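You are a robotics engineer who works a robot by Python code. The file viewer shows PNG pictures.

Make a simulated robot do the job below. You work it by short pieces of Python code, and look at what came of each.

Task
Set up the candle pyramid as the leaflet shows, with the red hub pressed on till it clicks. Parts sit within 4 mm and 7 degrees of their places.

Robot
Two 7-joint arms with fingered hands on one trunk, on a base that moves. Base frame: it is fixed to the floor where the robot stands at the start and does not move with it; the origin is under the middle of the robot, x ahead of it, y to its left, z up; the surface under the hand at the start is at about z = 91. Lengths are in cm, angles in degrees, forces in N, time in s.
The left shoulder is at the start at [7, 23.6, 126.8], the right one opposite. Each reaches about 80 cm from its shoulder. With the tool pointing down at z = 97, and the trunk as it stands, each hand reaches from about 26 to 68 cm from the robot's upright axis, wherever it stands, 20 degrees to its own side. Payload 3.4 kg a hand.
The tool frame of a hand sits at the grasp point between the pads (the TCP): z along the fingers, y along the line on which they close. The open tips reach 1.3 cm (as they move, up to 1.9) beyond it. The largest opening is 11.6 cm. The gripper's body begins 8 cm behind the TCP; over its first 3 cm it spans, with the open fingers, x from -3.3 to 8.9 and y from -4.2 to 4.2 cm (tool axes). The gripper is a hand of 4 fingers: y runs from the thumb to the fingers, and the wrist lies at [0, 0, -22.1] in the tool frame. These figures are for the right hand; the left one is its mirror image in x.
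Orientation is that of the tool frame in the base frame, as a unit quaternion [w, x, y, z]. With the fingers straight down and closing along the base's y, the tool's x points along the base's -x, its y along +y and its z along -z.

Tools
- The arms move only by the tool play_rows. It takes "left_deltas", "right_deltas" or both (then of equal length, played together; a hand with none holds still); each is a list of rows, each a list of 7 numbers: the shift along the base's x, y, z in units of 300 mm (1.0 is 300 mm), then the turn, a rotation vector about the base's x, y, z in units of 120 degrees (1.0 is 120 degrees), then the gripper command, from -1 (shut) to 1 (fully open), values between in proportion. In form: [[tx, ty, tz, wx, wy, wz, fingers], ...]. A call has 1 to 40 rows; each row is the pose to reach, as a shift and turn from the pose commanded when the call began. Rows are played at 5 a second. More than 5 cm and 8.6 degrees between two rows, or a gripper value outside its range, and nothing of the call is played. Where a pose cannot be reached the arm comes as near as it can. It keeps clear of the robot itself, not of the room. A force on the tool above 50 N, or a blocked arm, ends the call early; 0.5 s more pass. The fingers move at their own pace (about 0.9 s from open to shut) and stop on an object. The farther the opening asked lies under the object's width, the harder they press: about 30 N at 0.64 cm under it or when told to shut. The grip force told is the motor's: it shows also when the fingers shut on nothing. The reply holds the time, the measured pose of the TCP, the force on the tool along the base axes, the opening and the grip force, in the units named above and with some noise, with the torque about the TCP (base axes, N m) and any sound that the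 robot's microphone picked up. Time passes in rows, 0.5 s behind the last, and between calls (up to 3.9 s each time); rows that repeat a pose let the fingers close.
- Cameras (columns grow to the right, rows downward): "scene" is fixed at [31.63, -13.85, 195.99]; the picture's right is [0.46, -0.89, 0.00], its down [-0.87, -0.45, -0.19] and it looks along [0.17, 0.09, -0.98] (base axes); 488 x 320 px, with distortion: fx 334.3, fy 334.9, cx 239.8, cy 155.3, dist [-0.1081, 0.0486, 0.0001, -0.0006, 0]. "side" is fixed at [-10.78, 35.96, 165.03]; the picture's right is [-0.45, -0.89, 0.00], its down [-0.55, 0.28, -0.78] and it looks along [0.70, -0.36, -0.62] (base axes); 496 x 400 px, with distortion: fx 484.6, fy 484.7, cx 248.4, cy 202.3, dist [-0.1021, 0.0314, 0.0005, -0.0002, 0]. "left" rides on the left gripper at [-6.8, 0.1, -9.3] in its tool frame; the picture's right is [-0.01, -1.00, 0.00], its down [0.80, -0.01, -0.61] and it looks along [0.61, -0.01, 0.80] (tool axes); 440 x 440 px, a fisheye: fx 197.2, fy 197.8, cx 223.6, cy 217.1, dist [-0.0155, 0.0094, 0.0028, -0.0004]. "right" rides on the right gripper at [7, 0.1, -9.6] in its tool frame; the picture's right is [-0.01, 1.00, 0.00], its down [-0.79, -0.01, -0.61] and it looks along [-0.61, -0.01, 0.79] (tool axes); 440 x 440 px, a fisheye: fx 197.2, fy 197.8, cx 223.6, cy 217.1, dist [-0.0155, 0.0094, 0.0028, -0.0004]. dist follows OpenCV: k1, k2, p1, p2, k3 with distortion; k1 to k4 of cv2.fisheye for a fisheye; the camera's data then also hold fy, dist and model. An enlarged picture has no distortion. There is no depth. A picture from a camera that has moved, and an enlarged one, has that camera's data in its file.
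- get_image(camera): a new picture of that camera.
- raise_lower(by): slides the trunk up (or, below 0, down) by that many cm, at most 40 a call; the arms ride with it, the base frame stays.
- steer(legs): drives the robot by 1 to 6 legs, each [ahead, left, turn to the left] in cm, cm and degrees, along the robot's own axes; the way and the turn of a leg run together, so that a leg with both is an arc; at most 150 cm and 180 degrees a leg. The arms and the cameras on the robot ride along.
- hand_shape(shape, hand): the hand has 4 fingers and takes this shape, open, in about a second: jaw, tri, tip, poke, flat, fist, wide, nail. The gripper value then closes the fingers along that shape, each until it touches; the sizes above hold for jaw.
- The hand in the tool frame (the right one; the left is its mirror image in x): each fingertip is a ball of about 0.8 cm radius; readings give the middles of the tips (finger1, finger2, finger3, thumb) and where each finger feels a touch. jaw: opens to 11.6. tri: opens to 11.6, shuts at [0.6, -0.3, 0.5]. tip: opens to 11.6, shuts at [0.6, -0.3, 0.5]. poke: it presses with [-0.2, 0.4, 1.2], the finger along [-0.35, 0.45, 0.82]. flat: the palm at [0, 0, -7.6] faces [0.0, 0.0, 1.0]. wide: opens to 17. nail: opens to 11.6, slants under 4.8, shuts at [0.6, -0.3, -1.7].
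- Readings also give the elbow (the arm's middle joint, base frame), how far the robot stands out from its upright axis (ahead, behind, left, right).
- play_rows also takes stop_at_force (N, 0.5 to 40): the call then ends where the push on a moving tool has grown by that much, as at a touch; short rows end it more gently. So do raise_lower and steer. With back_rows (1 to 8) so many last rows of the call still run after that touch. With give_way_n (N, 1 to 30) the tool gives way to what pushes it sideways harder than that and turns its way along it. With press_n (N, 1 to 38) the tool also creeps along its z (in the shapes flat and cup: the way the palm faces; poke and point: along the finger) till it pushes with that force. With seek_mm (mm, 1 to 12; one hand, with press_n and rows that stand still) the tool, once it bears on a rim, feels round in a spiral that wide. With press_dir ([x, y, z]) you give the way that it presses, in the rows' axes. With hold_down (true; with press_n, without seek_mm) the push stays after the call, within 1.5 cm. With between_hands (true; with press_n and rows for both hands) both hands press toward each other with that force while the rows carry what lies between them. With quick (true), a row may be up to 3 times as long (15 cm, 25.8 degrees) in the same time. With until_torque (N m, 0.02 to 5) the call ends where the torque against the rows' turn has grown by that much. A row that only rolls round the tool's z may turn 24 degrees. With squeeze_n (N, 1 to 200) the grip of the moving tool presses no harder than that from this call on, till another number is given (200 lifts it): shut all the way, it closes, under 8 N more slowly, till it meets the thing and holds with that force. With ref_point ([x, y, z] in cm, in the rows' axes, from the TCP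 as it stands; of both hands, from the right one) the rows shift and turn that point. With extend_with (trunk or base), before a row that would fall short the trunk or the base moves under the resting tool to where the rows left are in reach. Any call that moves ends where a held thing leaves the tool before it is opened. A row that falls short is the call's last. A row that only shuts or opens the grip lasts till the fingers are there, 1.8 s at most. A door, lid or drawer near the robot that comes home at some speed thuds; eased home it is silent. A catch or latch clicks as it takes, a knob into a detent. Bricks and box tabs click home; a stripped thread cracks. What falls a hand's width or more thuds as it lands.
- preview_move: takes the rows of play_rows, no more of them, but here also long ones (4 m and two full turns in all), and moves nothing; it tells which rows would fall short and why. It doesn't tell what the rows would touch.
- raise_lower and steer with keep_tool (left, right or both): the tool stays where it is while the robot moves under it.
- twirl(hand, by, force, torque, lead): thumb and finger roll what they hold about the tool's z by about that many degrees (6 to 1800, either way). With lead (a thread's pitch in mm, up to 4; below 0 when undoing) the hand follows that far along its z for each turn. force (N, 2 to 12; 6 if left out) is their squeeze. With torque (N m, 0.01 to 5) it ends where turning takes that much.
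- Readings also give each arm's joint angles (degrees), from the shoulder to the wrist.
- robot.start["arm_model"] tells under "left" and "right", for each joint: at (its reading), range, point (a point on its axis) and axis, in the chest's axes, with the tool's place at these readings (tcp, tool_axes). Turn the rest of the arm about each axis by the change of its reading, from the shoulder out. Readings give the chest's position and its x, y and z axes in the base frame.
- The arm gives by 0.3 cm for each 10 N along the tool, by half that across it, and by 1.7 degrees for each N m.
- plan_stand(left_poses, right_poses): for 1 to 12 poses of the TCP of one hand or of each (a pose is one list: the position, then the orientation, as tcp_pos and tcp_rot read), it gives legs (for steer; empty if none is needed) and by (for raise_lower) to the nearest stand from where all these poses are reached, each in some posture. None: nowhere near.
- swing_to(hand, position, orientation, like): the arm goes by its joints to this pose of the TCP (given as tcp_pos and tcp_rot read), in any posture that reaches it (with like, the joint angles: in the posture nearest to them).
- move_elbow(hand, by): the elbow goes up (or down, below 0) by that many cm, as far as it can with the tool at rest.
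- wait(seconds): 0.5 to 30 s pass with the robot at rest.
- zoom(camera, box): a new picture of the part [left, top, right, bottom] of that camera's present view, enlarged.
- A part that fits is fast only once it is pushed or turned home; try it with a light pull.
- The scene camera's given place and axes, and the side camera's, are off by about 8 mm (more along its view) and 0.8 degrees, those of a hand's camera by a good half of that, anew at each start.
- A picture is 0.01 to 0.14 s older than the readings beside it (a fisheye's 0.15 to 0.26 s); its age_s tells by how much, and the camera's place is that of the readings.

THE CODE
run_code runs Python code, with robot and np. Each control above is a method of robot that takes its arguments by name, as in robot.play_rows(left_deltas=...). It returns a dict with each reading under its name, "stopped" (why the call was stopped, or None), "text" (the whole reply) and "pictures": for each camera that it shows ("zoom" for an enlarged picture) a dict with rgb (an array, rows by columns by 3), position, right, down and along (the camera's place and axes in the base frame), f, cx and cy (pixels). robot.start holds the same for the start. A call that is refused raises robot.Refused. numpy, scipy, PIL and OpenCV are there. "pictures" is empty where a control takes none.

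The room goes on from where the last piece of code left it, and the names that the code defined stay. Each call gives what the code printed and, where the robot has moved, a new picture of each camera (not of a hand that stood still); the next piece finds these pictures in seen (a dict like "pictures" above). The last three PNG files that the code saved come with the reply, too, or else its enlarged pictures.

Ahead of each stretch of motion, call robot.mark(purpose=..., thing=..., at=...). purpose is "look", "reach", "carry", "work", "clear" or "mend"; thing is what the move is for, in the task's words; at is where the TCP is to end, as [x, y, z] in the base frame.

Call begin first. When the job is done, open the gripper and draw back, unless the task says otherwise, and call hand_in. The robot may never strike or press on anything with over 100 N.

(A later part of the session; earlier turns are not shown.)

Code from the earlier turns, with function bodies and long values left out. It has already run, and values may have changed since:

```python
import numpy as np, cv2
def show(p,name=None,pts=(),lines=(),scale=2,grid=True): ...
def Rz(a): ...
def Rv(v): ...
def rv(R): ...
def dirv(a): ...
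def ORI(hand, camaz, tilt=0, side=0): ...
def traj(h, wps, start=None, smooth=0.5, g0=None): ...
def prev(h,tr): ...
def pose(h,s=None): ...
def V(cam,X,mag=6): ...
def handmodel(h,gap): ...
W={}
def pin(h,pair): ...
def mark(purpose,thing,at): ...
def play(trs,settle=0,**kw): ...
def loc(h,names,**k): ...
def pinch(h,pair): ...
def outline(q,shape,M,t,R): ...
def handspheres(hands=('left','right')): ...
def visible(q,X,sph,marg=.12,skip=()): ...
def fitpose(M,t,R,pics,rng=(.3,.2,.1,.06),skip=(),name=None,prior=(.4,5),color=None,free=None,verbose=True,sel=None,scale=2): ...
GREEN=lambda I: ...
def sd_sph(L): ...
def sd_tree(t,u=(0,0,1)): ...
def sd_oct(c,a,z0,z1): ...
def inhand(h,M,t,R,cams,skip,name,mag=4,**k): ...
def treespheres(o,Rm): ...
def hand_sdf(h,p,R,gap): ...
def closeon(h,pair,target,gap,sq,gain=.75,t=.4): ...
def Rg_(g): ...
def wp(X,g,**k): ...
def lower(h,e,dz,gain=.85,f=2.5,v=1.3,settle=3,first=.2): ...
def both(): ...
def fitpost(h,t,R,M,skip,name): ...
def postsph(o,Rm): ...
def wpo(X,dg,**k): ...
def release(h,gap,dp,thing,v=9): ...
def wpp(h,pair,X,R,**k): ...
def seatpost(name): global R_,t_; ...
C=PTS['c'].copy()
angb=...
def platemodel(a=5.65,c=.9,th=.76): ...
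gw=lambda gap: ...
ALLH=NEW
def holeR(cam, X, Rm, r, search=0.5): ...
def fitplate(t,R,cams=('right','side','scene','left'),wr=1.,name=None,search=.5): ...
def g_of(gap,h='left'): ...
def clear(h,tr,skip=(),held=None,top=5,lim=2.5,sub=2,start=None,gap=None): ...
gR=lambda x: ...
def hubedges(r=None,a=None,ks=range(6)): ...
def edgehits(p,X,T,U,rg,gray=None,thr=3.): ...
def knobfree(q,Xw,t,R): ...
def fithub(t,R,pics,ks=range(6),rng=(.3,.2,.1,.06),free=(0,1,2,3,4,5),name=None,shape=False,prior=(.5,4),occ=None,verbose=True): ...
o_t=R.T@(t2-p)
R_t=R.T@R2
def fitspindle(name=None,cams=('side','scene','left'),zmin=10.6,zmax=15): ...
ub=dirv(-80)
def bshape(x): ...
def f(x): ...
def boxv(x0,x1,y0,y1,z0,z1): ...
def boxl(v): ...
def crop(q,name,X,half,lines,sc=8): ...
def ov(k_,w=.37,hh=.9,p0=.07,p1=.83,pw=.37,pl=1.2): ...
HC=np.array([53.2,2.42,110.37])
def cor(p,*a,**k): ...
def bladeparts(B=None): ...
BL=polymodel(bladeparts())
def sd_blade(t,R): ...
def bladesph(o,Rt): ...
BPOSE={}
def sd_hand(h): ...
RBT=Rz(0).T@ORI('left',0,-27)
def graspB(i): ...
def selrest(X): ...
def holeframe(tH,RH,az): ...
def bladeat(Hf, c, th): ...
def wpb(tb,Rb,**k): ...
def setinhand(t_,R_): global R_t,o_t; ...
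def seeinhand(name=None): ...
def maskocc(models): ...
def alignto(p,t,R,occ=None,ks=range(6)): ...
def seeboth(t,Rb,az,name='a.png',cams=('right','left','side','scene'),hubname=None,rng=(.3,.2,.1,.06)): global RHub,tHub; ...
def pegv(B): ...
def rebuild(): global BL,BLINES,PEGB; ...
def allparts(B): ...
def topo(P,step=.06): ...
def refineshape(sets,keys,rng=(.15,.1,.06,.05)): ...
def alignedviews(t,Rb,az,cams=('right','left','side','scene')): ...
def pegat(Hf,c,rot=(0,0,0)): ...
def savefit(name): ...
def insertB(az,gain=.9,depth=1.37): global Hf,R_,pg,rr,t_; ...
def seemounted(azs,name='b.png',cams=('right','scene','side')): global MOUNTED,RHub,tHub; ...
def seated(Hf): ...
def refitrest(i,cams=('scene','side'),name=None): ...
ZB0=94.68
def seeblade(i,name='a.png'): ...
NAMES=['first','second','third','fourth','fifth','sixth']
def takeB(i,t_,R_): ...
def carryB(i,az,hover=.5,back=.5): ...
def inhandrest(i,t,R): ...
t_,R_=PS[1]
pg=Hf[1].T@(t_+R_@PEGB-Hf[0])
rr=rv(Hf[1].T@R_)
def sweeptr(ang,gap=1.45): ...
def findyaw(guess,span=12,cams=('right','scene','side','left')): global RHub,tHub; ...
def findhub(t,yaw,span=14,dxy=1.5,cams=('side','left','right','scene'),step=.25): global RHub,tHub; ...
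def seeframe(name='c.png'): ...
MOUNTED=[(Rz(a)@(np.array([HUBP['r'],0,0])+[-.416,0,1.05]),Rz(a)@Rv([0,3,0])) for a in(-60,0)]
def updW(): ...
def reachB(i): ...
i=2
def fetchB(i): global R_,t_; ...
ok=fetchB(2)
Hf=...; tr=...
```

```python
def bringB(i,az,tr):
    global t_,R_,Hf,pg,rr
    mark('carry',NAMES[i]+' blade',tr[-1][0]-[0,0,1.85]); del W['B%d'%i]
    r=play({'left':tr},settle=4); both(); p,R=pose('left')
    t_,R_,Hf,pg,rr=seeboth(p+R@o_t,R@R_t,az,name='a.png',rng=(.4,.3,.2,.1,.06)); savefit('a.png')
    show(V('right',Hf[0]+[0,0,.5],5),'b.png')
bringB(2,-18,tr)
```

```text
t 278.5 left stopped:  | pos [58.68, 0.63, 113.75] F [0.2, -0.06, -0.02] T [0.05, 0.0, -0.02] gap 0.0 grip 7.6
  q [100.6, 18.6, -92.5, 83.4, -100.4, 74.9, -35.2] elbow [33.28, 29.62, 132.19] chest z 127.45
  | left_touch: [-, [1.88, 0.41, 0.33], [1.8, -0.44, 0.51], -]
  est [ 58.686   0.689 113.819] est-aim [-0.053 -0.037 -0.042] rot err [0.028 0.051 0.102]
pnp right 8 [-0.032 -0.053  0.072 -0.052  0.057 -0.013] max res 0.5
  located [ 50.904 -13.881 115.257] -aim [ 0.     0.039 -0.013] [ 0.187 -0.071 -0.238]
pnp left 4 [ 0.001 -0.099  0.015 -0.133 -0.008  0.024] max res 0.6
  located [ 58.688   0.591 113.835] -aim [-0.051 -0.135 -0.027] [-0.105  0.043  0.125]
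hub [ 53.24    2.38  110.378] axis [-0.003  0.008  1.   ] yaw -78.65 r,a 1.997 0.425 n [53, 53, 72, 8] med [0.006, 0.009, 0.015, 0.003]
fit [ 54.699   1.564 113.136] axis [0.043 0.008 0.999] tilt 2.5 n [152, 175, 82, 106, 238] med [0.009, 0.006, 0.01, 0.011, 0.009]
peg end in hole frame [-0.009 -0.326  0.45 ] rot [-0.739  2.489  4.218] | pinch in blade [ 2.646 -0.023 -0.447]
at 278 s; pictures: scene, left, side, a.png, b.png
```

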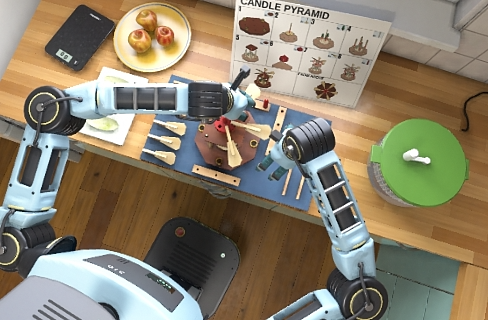

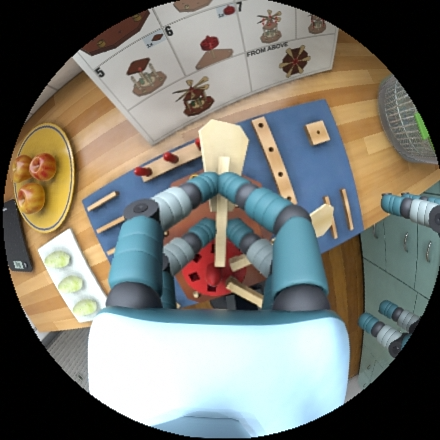

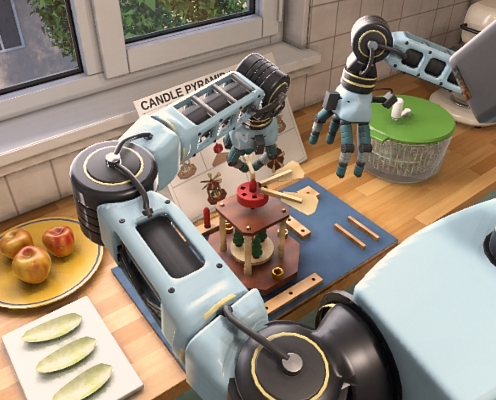

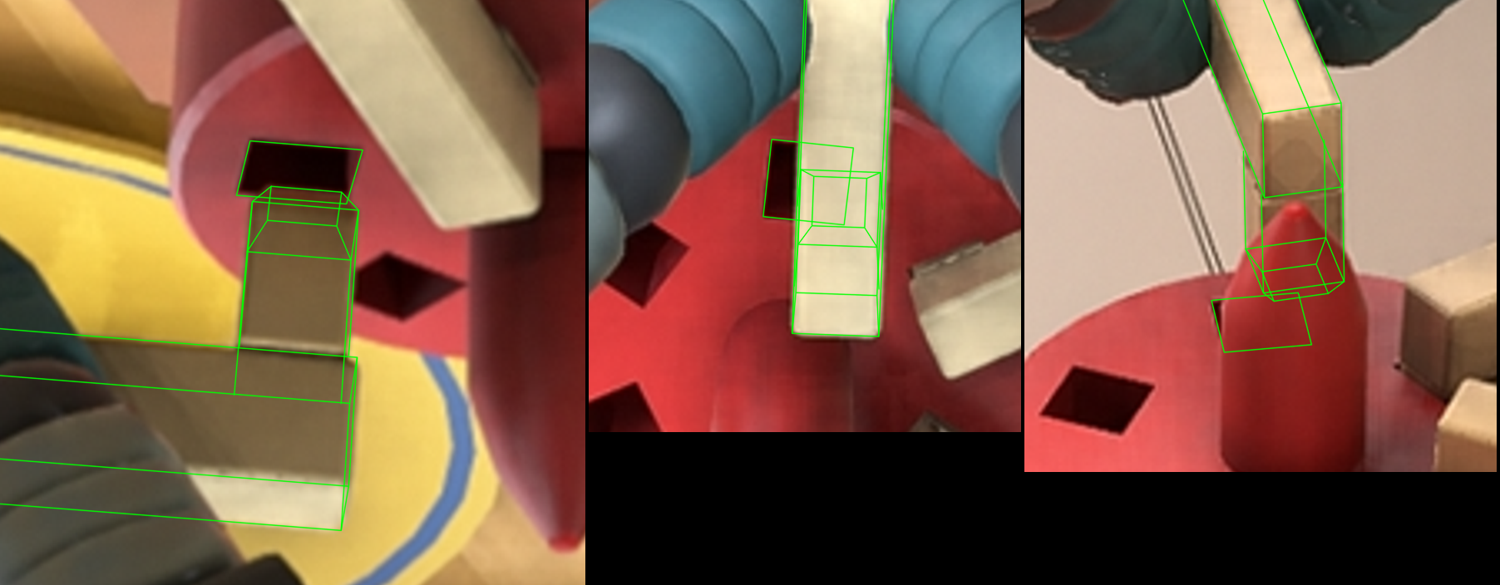

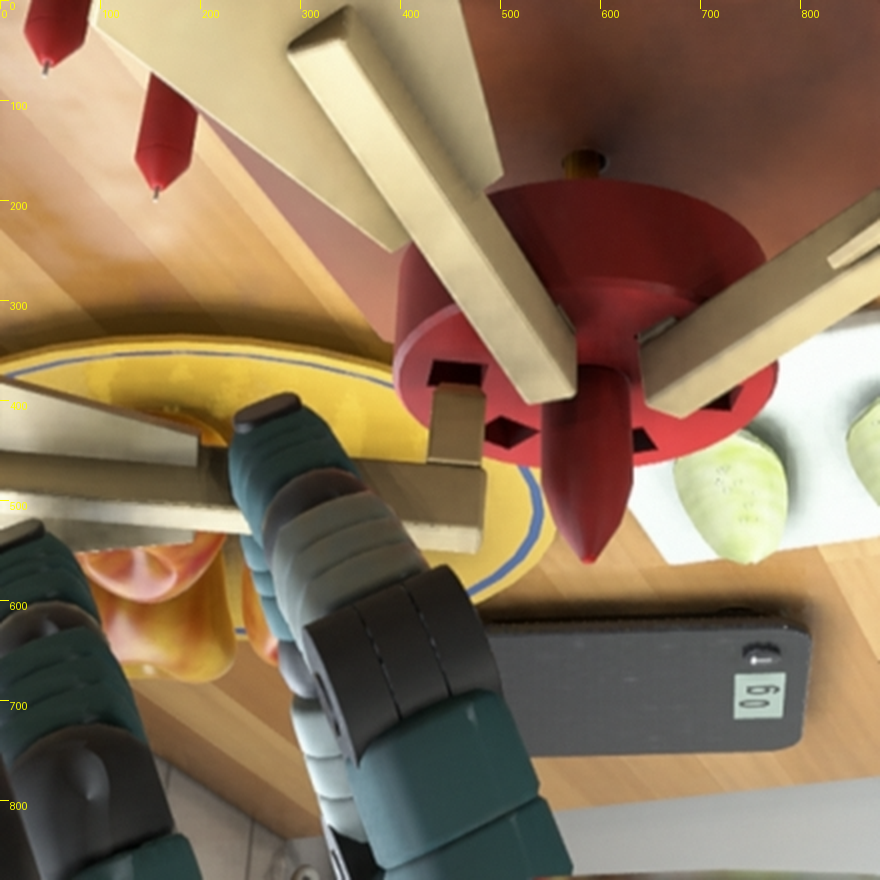

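```python
def alignB(az,z=.2):
    global t_,R_,Hf,pg,rr
    setinhand(t_,R_)
    tr=traj('left',[wpb(*pegat(Hf,[pg[0]*.08,pg[1]*.08,z],rr*.08),t=.5)],smooth=.2)
    r=play({'left':tr},settle=3); both(); p,R=pose('left')
    t_,R_,Hf,pg,rr=seeboth(p+R@o_t,R@R_t,az,name='c.png'); savefit('c.png')
alignB(-18)
if np.linalg.norm(pg[:2])<.17 and np.abs(rr).max()<3:
    r=insertB(-18); show(V('right',Hf[0]+[0,0,.5],5),'b.png')
```

```text
t 279.9 left stopped:  | pos [58.63, 0.66, 113.74] F [-0.36, -0.35, -0.22] T [0.01, -0.02, -0.02] gap 0.0 grip 6.7
  q [100.3, 20.7, -92.6, 86.6, -102.0, 72.6, -37.5] elbow [33.12, 30.65, 132.28] chest z 127.45
  | left_touch: [-, [1.87, 0.36, 0.38], [1.91, -0.43, 0.56], -]
  est [ 58.594   0.659 113.739] est-aim [-0.003  0.025  0.004] rot err [0.102 0.052 0.011]
pnp right 8 [-0.031 -0.059  0.071 -0.056  0.062 -0.018] max res 0.5
  located [ 50.905 -13.881 115.256] -aim [ 0.001  0.038 -0.014] [ 0.182 -0.067 -0.243]
pnp left 5 [-0.011  0.047  0.015  0.086  0.032  0.058] max res 1.1
  located [ 58.584   0.706 113.754] -aim [-0.013  0.072  0.019] [0.188 0.085 0.068]
hub [ 53.228   2.359 110.384] axis [-0.003  0.015  1.   ] yaw -78.94 r,a 1.997 0.425 n [47, 51, 72, 13] med [0.015, 0.009, 0.008, 0.012]
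fit [ 54.701   1.948 112.921] axis [0.014 0.018 1.   ] tilt 1.3 n [147, 179, 95, 40, 103, 231] med [0.009, 0.006, 0.011, 0.012, 0.012, 0.01]
peg end in hole frame [-0.054  0.043  0.239] rot [-0.419  0.838  0.741] | pinch in blade [ 2.65  -0.023 -0.454]
t 282.7 left stopped:  | pos [58.52, 0.6, 112.2] F [0.03, -0.34, 0.03] T [0.0, 0.04, -0.02] gap 0.0 grip 7.5
  q [99.1, 21.0, -93.8, 87.8, -104.5, 70.7, -36.5] elbow [33.46, 30.6, 131.6] chest z 127.45
  | left_touch: [-, [1.89, 0.45, 0.42], [1.77, -0.41, 0.41], -]
  est [ 58.565   0.59  112.187] est-aim [ 0.003  0.007 -0.009] rot err [ 0.046 -0.119 -0.03 ]
pnp right 8 [-0.035 -0.054  0.074 -0.054  0.057 -0.014] max res 0.5
  located [ 50.901 -13.876 115.259] -aim [-0.002  0.043 -0.011] [ 0.183 -0.072 -0.239]
pnp left 5 [ 0.034 -0.003  0.047 -0.042 -0.09   0.073] max res 1.1
  located [ 58.599   0.588 112.234] -aim [0.037 0.004 0.038] [ 0.004 -0.209  0.042]
hub [ 53.267   2.329 110.36 ] axis [ 0.002 -0.003  1.   ] yaw -78.58 r,a 1.997 0.425 n [22, 48, 72, 0] med [0.018, 0.01, 0.007, None]
fit [ 54.754   1.855 111.363] axis [-0.003  0.001  1.   ] tilt 0.2 n [91, 168, 68, 97, 232] med [0.011, 0.007, 0.013, 0.01, 0.009]
peg end in hole frame [ 0.005  0.022 -1.273] rot [-0.088 -0.334 -0.181] | pinch in blade [ 2.64  -0.019 -0.469]
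at 283 s; pictures: scene, left, side, c.png, a.png, b.png
```

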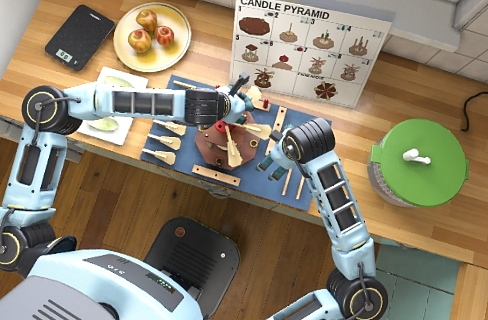

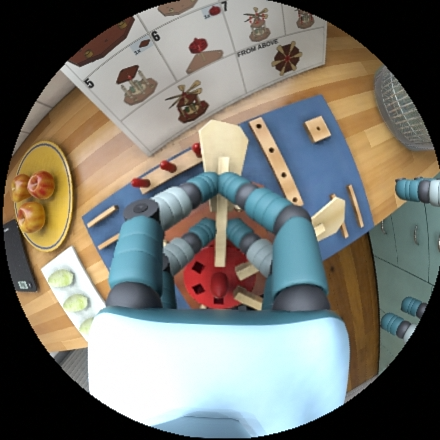

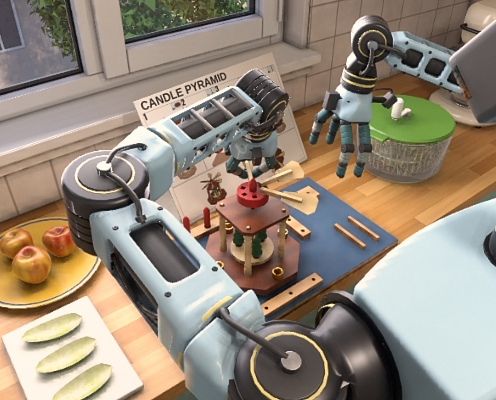

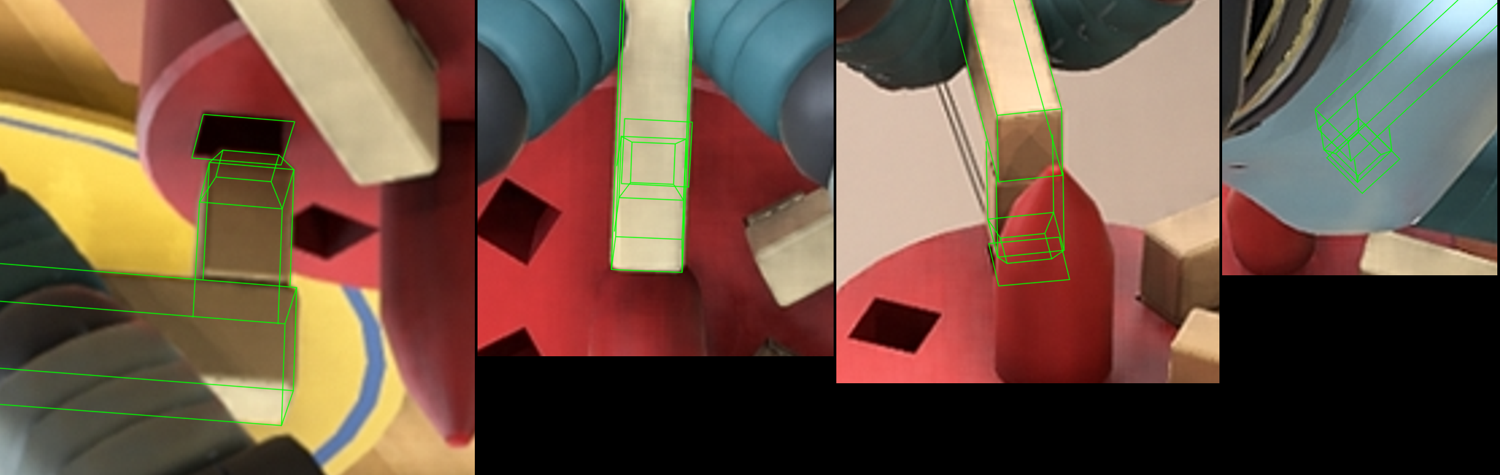

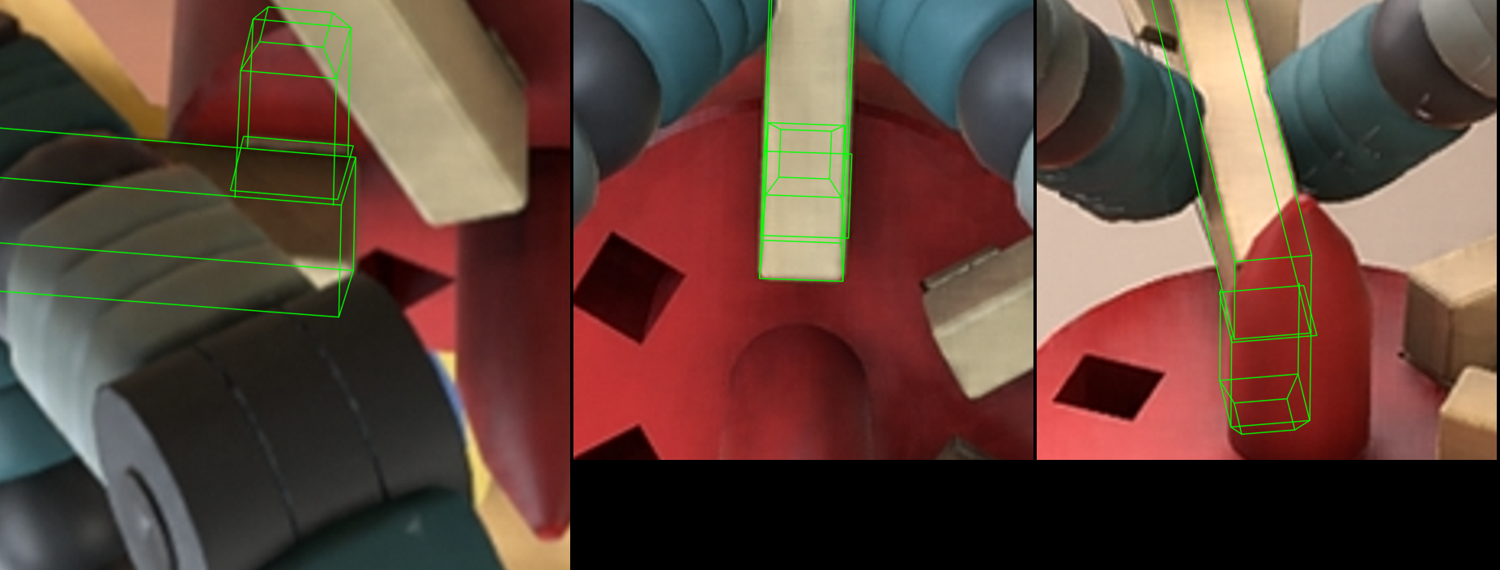

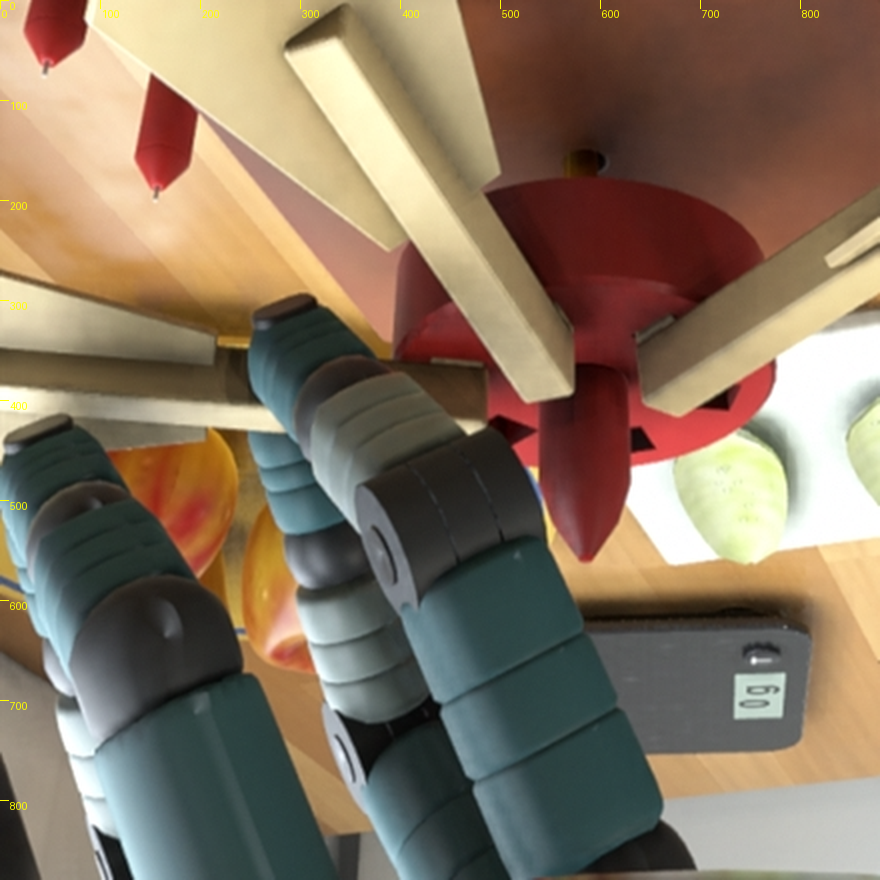

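```python
seated(Hf); r=release('left',2.0,[0,0,4.2],'third blade'); loc('left',ALLH)
seemounted([2],'c.png'); updW()
a,b=MOUNTED[2]
if abs(a[2]-1.05)<.15:
    tr=reachB(3); pr_=prev('left',tr)
```

```text
clearance (4 rows): B/M2 0.6@0, A/M2 0.9@0, B/M1 0.9@0, B/hub 1.0@0
t 285.0 left stopped:  | pos [58.6, 0.66, 116.4] F [0.2, 0.9, 0.5] T [0.0, -0.01, 0.02] gap 1.94 grip 0.0
  q [102.4, 20.8, -91.0, 86.5, -100.9, 74.5, -38.8] elbow [32.88, 30.59, 133.38] chest z 127.45
  est [ 58.591   0.637 116.426] est-aim [-0.008  0.049 -0.007] rot err [ 0.047 -0.023 -0.047]
pnp left 4 [-0.038  0.04  -0.052  0.275  0.16   0.017] max res 0.6
  located [ 58.553   0.677 116.375] -aim [-0.046  0.089 -0.059] [ 0.322  0.137 -0.03 ]
hub [ 53.214   2.358 110.389] axis [0.002 0.002 1.   ] yaw -78.89 r,a 1.997 0.425 n [37, 24, 72] med [0.013, 0.009, 0.004]
blade 2 az -18.9 top end in hole frame [-0.322 -0.018  1.185] rot [0.278 4.077 0.555]
clearance (16 rows): B/B3 1.1@15, B/knob 1.4@2, A/B3 1.9@15, B/B4 2.0@15, A/B4 2.3@15
16 rows; every row is in reach
at 285 s; pictures: scene, left, side, c.png
```

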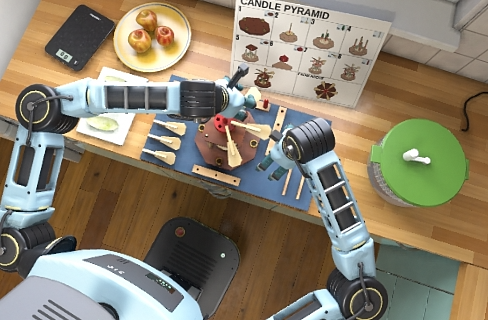

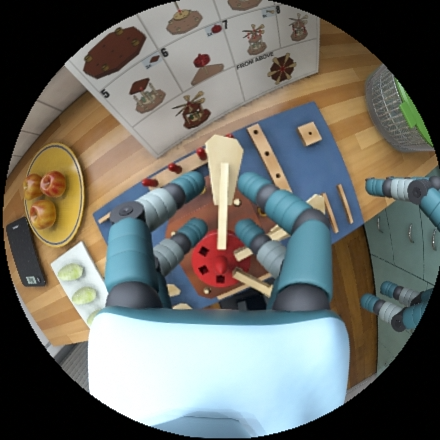

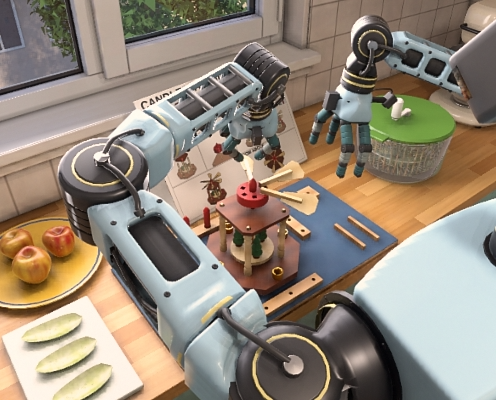

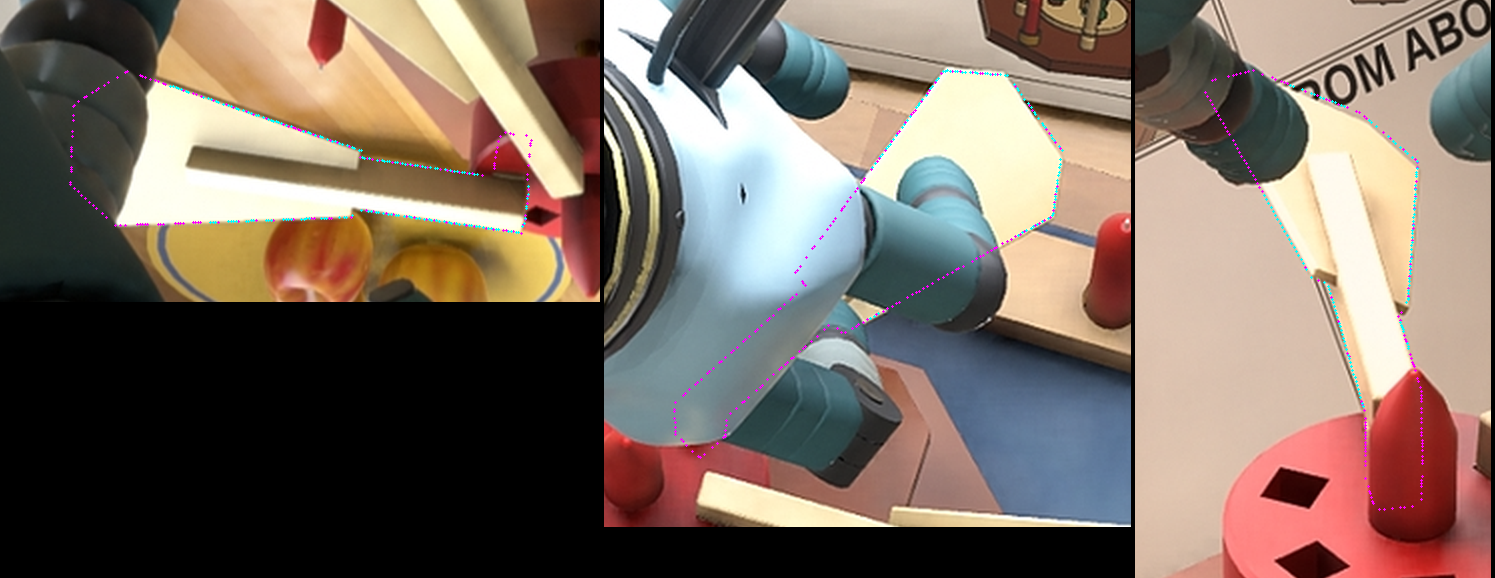

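```python
def inhandrest(i,t,R):
    t=t.copy(); t[2]=ZB0; R=Rz(np.degrees(np.arctan2(R[1,0],R[0,0])))
    t_,R_=fitpose(BL,t,R,[V('left',t+ub*4.5,2.6)],rng=(.4,.3,.2,.1,.06),sel=selrest,name='a.png',free=[0,1,3,5],prior=(.2,2),skip=['B%d'%i,'rhand'])
    p,Rh=pose('left'); pb=R_.T@(pinch('left','B')-t_); ro=rv(R_.T@Rh@RBT.T); print('pinch in blade',pb,'rot',ro)
    # once lifted it swings square to the pinch and droops about 2 degrees
    R2=Rh@RBT.T@Rv([1.5,2.2,-np.clip(ro[2],-1.5,1.5)]); t2=pinch('left','B')-R2@pb; setinhand(t2,R2); return t_,R_
ok=fetchB(3)
seemounted([0,1,2],None); updW()
if ok: tr,Hf=carryB(3,41,back=1.); pr_=prev('left',tr)
```

```text
clearance (16 rows): B/B3 1.1@15, B/knob 1.4@2, A/B3 1.9@15, B/B4 2.0@15, A/B4 2.3@15
t 289.7 left stopped:  | pos [47.84, 21.67, 97.32] F [-0.02, 0.06, -0.17] T [0.0, 0.01, 0.01] gap 1.94 grip 0.0
  q [75.7, 65.1, -90.3, 101.4, -77.0, 59.5, -141.0] elbow [20.97, 47.07, 123.9] chest z 127.38
  est [47.862 21.615 97.261] est-aim [0.004 0.022 0.029] rot err [-0.357  0.351 -0.154]
pnp left 2 [-0.002 -0.029  0.027 -0.06   0.019  0.014] max res 0.1
  located [47.86  21.586 97.288] -aim [ 0.003 -0.007  0.056] [-0.418  0.369 -0.14 ]
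fit [47.114 25.584 94.519] axis [0. 0. 1.] tilt 0.0 n [327] med [0.008]
pinch in blade [2.613 0.032 1.488] rot [-0.436 -0.347 -0.253]
t 292.1 left stopped:  | pos [47.88, 21.52, 95.55] F [-0.08, -0.04, 0.16] T [0.01, -0.01, 0.02] gap 0.05 grip 7.5
  q [73.7, 64.0, -90.9, 99.8, -77.7, 57.6, -142.1] elbow [20.89, 46.83, 123.03] chest z 127.37
  | left_touch: [-, [1.88, 0.41, 0.5], [1.73, -0.32, 0.47], -]
  est [47.877 21.51  95.554] est-aim [0.03  0.002 0.013] rot err [-0.028  0.039 -0.025]
  tips [[-1.89, 0.63, 0.39], [1.91, 1.03, 0.5], [1.9, -0.94, 0.44], [-1.91, -0.63, 0.41]]
pnp left 2 [ 0.037 -0.012 -0.007  0.011 -0.017  0.077] max res 0.3
  located [47.913 21.498 95.547] -aim [ 0.067 -0.01   0.006] [-0.017  0.022  0.052]
fit [47.326 25.611 94.648] axis [-0.001 -0.019  1.   ] tilt 1.1 n [277] med [0.007]
pinch in blade [ 2.709 -0.049 -0.331] rot [-0.701 -1.441  1.873]
fit [47.328 25.592 94.68 ] axis [-0.026 -0.004  1.   ] tilt 1.5 n [242] med [0.008]
pinch in blade [ 2.683 -0.056 -0.413] rot [-1.953 -0.344  1.941]
hub [ 53.216   2.368 110.377] axis [ 0.006 -0.003  1.   ] yaw -78.66 r,a 1.997 0.425 n [35, 72, 72] med [0.024, 0.009, 0.008]
blade 0 az -138.9 top end in hole frame [-0.379 -0.077  1.048] rot [ 4.67   3.757 -0.018]
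blade 1 az -79.2 top end in hole frame [-0.402 -0.009  1.035] rot [ 0.625  2.879 -0.112]
blade 2 az -18.1 top end in hole frame [-0.328 -0.018  1.151] rot [1.116 3.492 0.024]
clearance (23 rows): held/mat 0.7@0, held/hub 0.7@22, held/knob 0.8@20, held/M2 1.1@22, held/B4 1.3@2, B/mat 1.4@0, B/B4 1.6@0, A/B4 1.8@0, B/hub 1.9@22
23 rows; every row is in reach
at 292 s; pictures: scene, left, side, b.png, a.png
```

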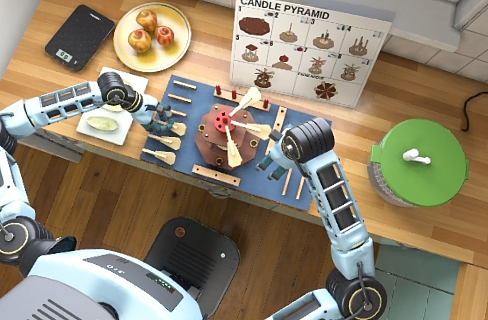

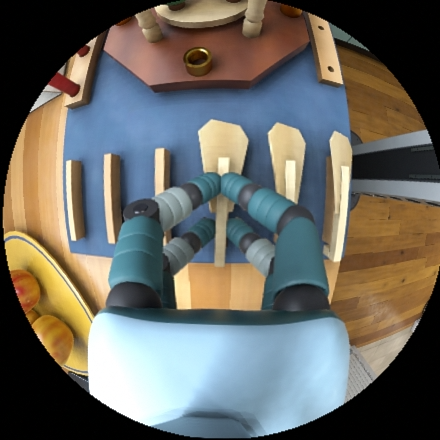

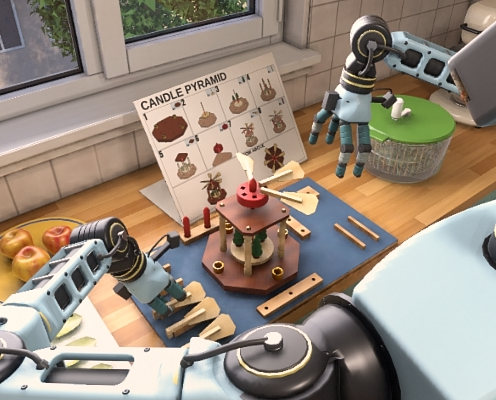

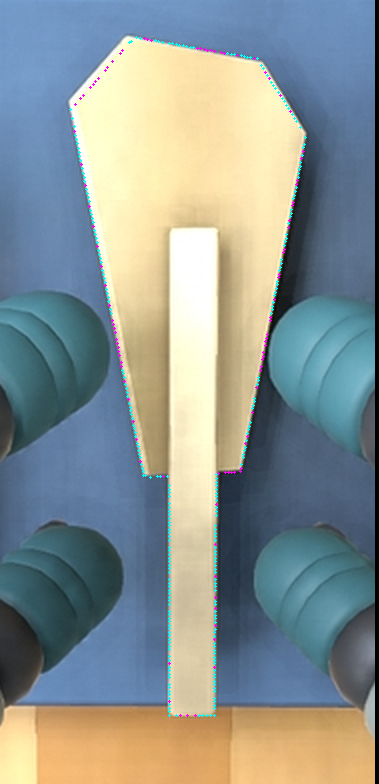

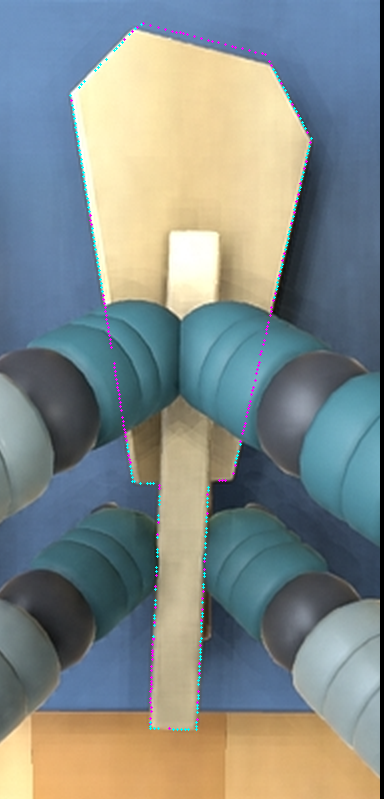

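```python
bringB(3,41,tr)
```

```text
t 298.3 left stopped:  | pos [57.49, 6.12, 113.9] F [0.06, -0.01, 0.16] T [0.0, 0.0, 0.01] gap 0.11 grip 7.7
  q [100.5, 10.4, -92.2, 76.4, -108.1, 99.7, 15.6] elbow [34.08, 25.77, 132.04] chest z 126.89
  | left_touch: [-, [1.95, 0.43, 0.5], [1.79, -0.34, 0.52], -]
  est [ 57.528   6.116 113.971] est-aim [ 0.027 -0.011 -0.086] rot err [ 0.086  0.261 -0.296]
pnp right 8 [ 0.028 -0.062  0.107  0.016  0.067 -0.023] max res 0.4
  located [ 50.871 -13.898 115.249] -aim [-0.032  0.021 -0.021] [ 0.193 -0.131 -0.261]
pnp left 1 [-0.03  -0.053  0.034 -0.23   0.029 -0.121] max res 0.3
  located [ 57.499   6.062 114.004] -aim [-0.003 -0.064 -0.052] [-0.144  0.289 -0.418]
hub [ 53.212   2.362 110.373] axis [-0.002 -0.004  1.   ] yaw -78.46 r,a 1.997 0.425 n [34, 16, 66, 0] med [0.011, 0.013, 0.005, None]
fit [ 54.415   3.273 113.122] axis [ 0.019 -0.005  1.   ] tilt 1.1 n [118, 180, 176, 62, 227] med [0.008, 0.012, 0.017, 0.01, 0.012]
peg end in hole frame [-0.085 -0.077  0.455] rot [0.84  0.881 0.093] | pinch in blade [ 2.74  -0.014 -0.403]
at 298 s; pictures: scene, left, side, a.png, b.png
```

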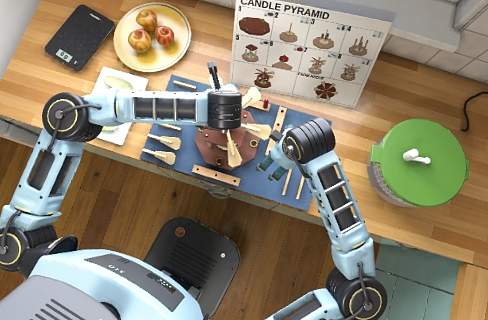

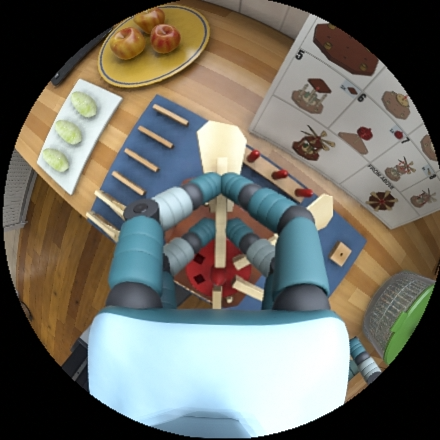

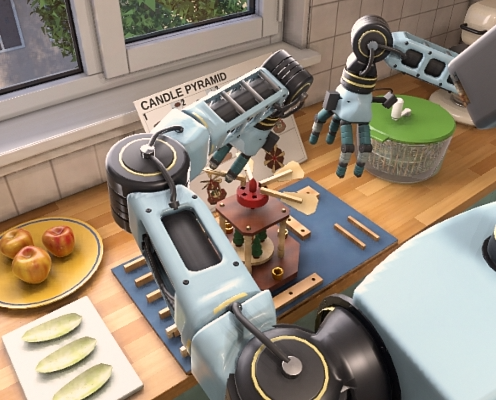

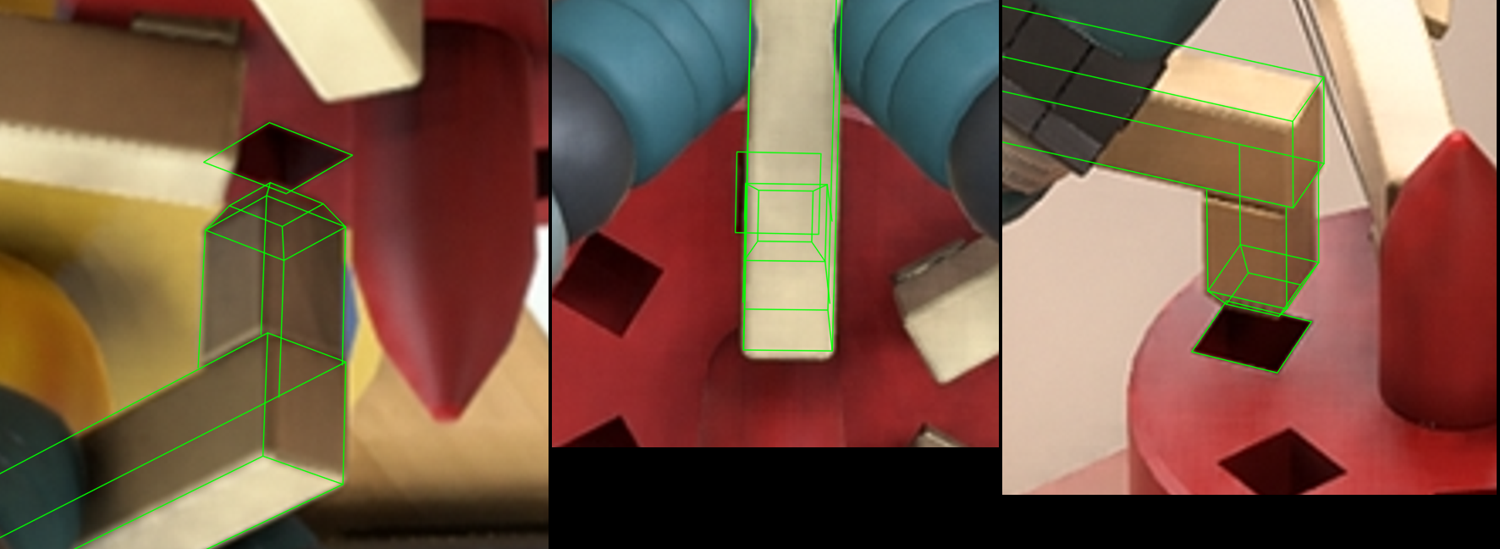

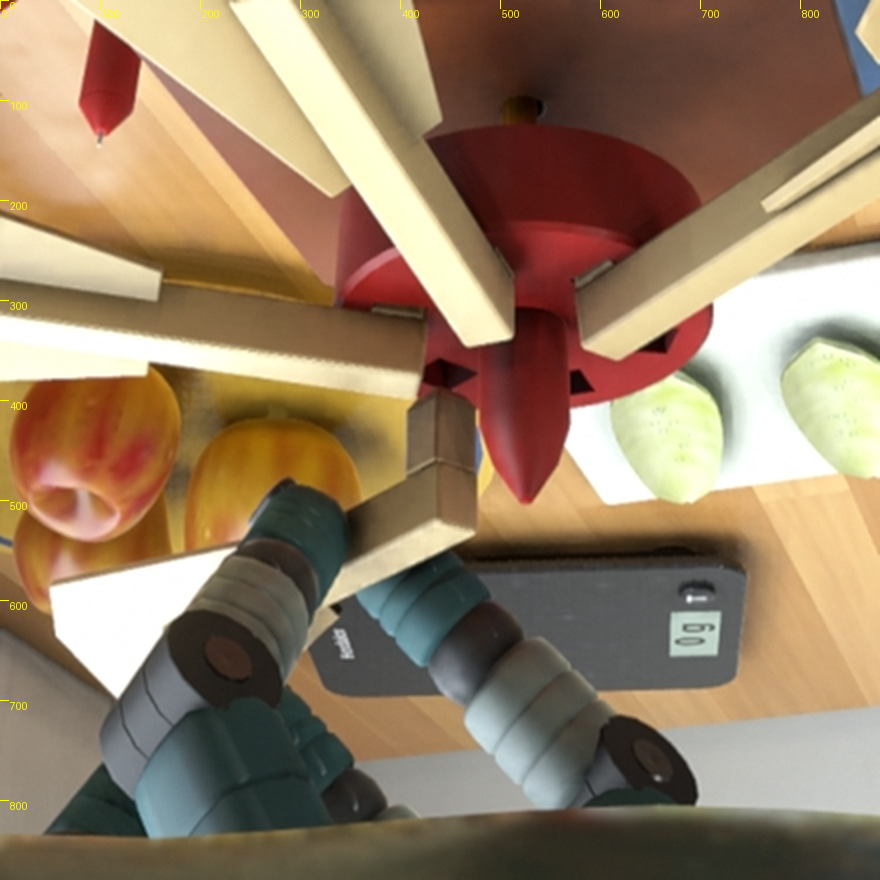

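```python
r=insertB(41,depth=1.42)
show(V('side',Hf[0]+[0,0,.5],6),'b.png')
```

```text
t 301.1 left stopped:  | pos [57.45, 6.19, 112.12] F [0.04, 0.31, 0.91] T [0.0, 0.02, 0.02] gap 0.11 grip 7.7
  q [99.0, 11.0, -93.5, 78.1, -109.8, 98.2, 17.5] elbow [34.32, 25.92, 131.15] chest z 126.89
  | left_touch: [-, [1.9, 0.36, 0.58], [1.85, -0.4, 0.4], -]
  est [ 57.461   6.169 112.174] est-aim [ 0.004 -0.001 -0.006] rot err [0.188 0.097 0.064]
pnp right 8 [ 0.02  -0.045  0.108  0.017  0.065 -0.02 ] max res 0.4
  located [ 50.864 -13.887 115.251] -aim [-0.04   0.033 -0.019] [ 0.192 -0.134 -0.259]
pnp left 1 [-0.001  0.005 -0.004  0.023  0.007  0.001] max res 0.1
  located [ 57.46    6.173 112.17 ] -aim [ 0.003  0.003 -0.011] [0.212 0.104 0.065]
hub [ 53.234   2.393 110.341] axis [0.009 0.009 1.   ] yaw -78.37 r,a 1.997 0.425 n [18, 42, 20, 0] med [0.019, 0.005, 0.005, None]
fit [ 54.409   3.464 111.375] axis [0.02  0.034 0.999] tilt 2.3 n [91, 179, 134, 69, 237] med [0.005, 0.007, 0.008, 0.011, 0.009]
peg end in hole frame [-0.047 -0.007 -1.238] rot [-0.626  1.437 -0.058] | pinch in blade [ 2.696 -0.048 -0.439]
at 301 s; pictures: scene, left, side, a.png, b.png
```

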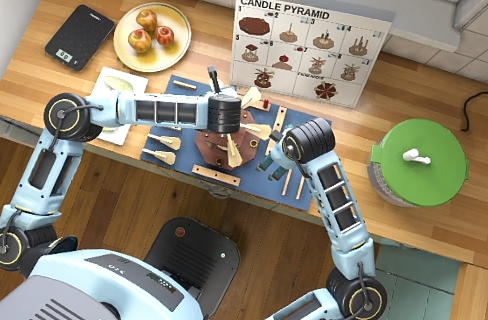

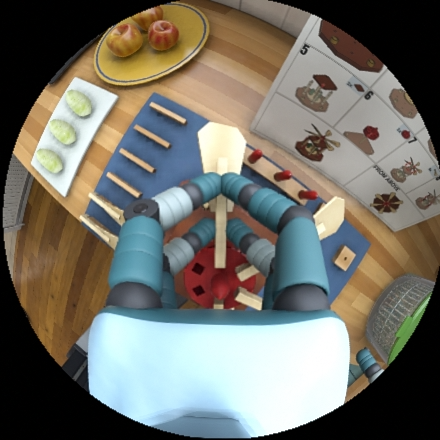

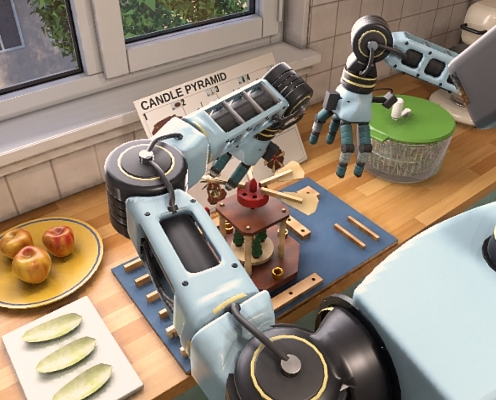

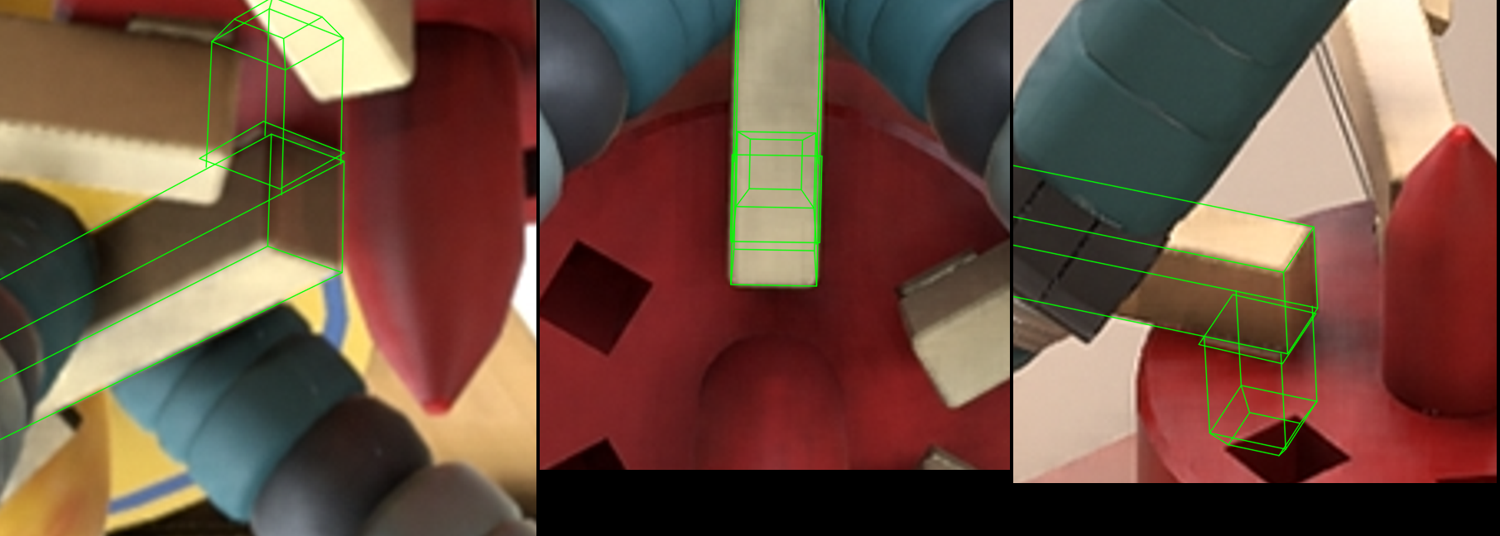

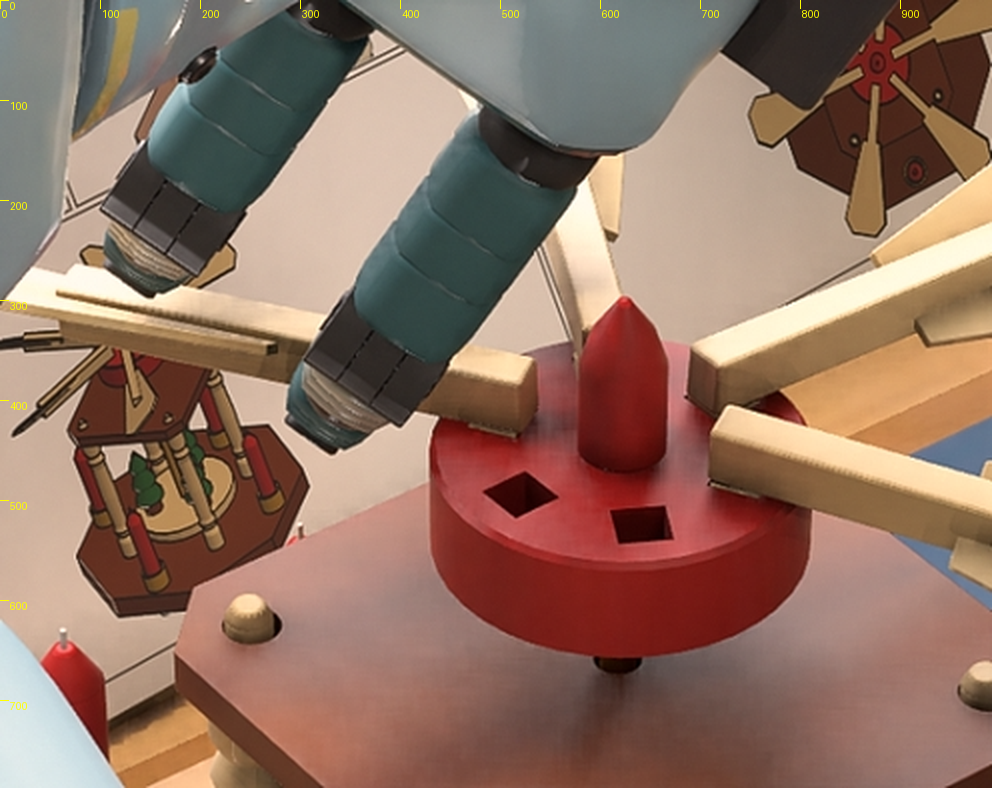

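```python
seated(Hf); updW()
print(list(W))
CUP={a:C*[1,1,0]+dirv(angb-10+a)*8.28+[0,0,95.82] for a in(10,100,190,280)}
def handpts(h,gap):
    M=handmodel(h,gap); n=sum([[k]*len(v) for k,v in M.items()],[]); return np.vstack(list(M.values())),np.array(n)
def rotorW(yaw):
    F=[sd_blade(HC+Rz(yaw+60*k)@[1.6,0,1.05],Rz(yaw+60*k)@Rv([1,3.3,0])) for k in range(6)]
    return lambda P:np.min([f(P) for f in F],0)
STAT=[w for w in W if w[0]!='M' and w not in('rhand','K1','K2','K3','K4','B4','B5')]
def clr(h,X,R,gap,fs):
    v,n=handpts(h,gap); P=v[:,:3]@R.T+X-R@pin(h,'B'); best=(9,'')
    for w,f in fs:
        d=f(P)-v[:,3]; j=d.argmin()
        if d[j]<best[0]: best=(round(float(d[j]),1),n[j]+'/'+w)
    return best
ZP=99.45
for al in(45,50,55):
    for psi in(55,62,70,78):
        R=ORI('left',psi,al); Xs=CUP[10]*[1,1,0]+[0,0,ZP]; Xh=Xs+[0,0,1.9]
        s=min(clr('left',Xs,R,2.6,[(w,W[w]) for w in STAT]),clr('left',Xh,R,1.0,[(w,W[w]) for w in STAT]))
        wr=Xs-R@pin('left','B')-R[:,2]*22.1
        print(al,psi,s,'wrist',wr.round(0),'rotor',[(y,clr('left',Xh,R,1.0,[('r',rotorW(y))])[0]) for y in range(0,60,10)])
```

```text
['mat', 'base', 'cup10', 'cup100', 'cup190', 'cup280', 'disc', 'K1', 'K2', 'K3', 'K4', 'leaflet', 'spinner', 'fruit', 'track', 'T270', 'T150', 'T30', 'Pnl', 'Pnr', 'Pfl', 'Pfr', 'plate', 'prack', 'bar1', 'bar2', 'hub', 'knob', 'B4', 'B5', 'rhand', 'M0', 'M1', 'M2', 'M3']
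45 55 (1.1, 'B/Pfl') wrist [ 71.  18. 114.] rotor [(0, 1.1), (10, 1.4), (20, 0.2), (30, -0.3), (40, 0.4), (50, -0.0)]
45 62 (0.6, 'B/Pfl') wrist [ 70.  19. 114.] rotor [(0, 0.3), (10, 1.7), (20, 0.2), (30, -0.5), (40, -0.2), (50, -0.1)]
45 70 (-0.1, 'B/Pfl') wrist [ 67.  20. 114.] rotor [(0, -0.5), (10, 1.1), (20, 0.5), (30, -0.6), (40, -0.6), (50, -0.4)]
45 78 (-0.8, 'B/Pfl') wrist [ 65.  21. 114.] rotor [(0, -0.7), (10, 0.1), (20, 0.8), (30, -0.6), (40, -0.6), (50, -0.6)]
50 55 (1.3, 'B/Pfl') wrist [ 72.  19. 113.] rotor [(0, 1.6), (10, 2.2), (20, 1.1), (30, 0.5), (40, 0.5), (50, 0.8)]
50 62 (0.8, 'B/Pfl') wrist [ 70.  20. 113.] rotor [(0, 0.8), (10, 2.4), (20, 1.1), (30, 0.3), (40, -0.0), (50, 0.7)]
50 70 (0.1, 'B/Pfl') wrist [ 68.  21. 113.] rotor [(0, -0.0), (10, 1.3), (20, 1.3), (30, 0.3), (40, -0.5), (50, 0.5)]
50 78 (-0.7, 'B/Pfl') wrist [ 65.  22. 113.] rotor [(0, -0.2), (10, 0.2), (20, 1.6), (30, 0.3), (40, -0.5), (50, -0.2)]
55 55 (1.1, 'A/base') wrist [ 73.  20. 111.] rotor [(0, 2.2), (10, 3.1), (20, 1.9), (30, 1.3), (40, 1.1), (50, 1.7)]
55 62 (0.9, 'B/Pfl') wrist [ 71.  21. 111.] rotor [(0, 1.6), (10, 2.8), (20, 2.0), (30, 1.2), (40, 0.6), (50, 1.5)]
55 70 (0.2, 'B/Pfl') wrist [ 68.  22. 111.] rotor [(0, 0.9), (10, 1.8), (20, 2.2), (30, 1.2), (40, 0.4), (50, 0.7)]
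55 78 (-0.5, 'B/Pfl') wrist [ 65.  23. 111.] rotor [(0, 0.6), (10, 0.7), (20, 2.3), (30, 1.2), (40, 0.3), (50, -0.1)]
at 301 s; pictures: none, as the robot has not moved
```

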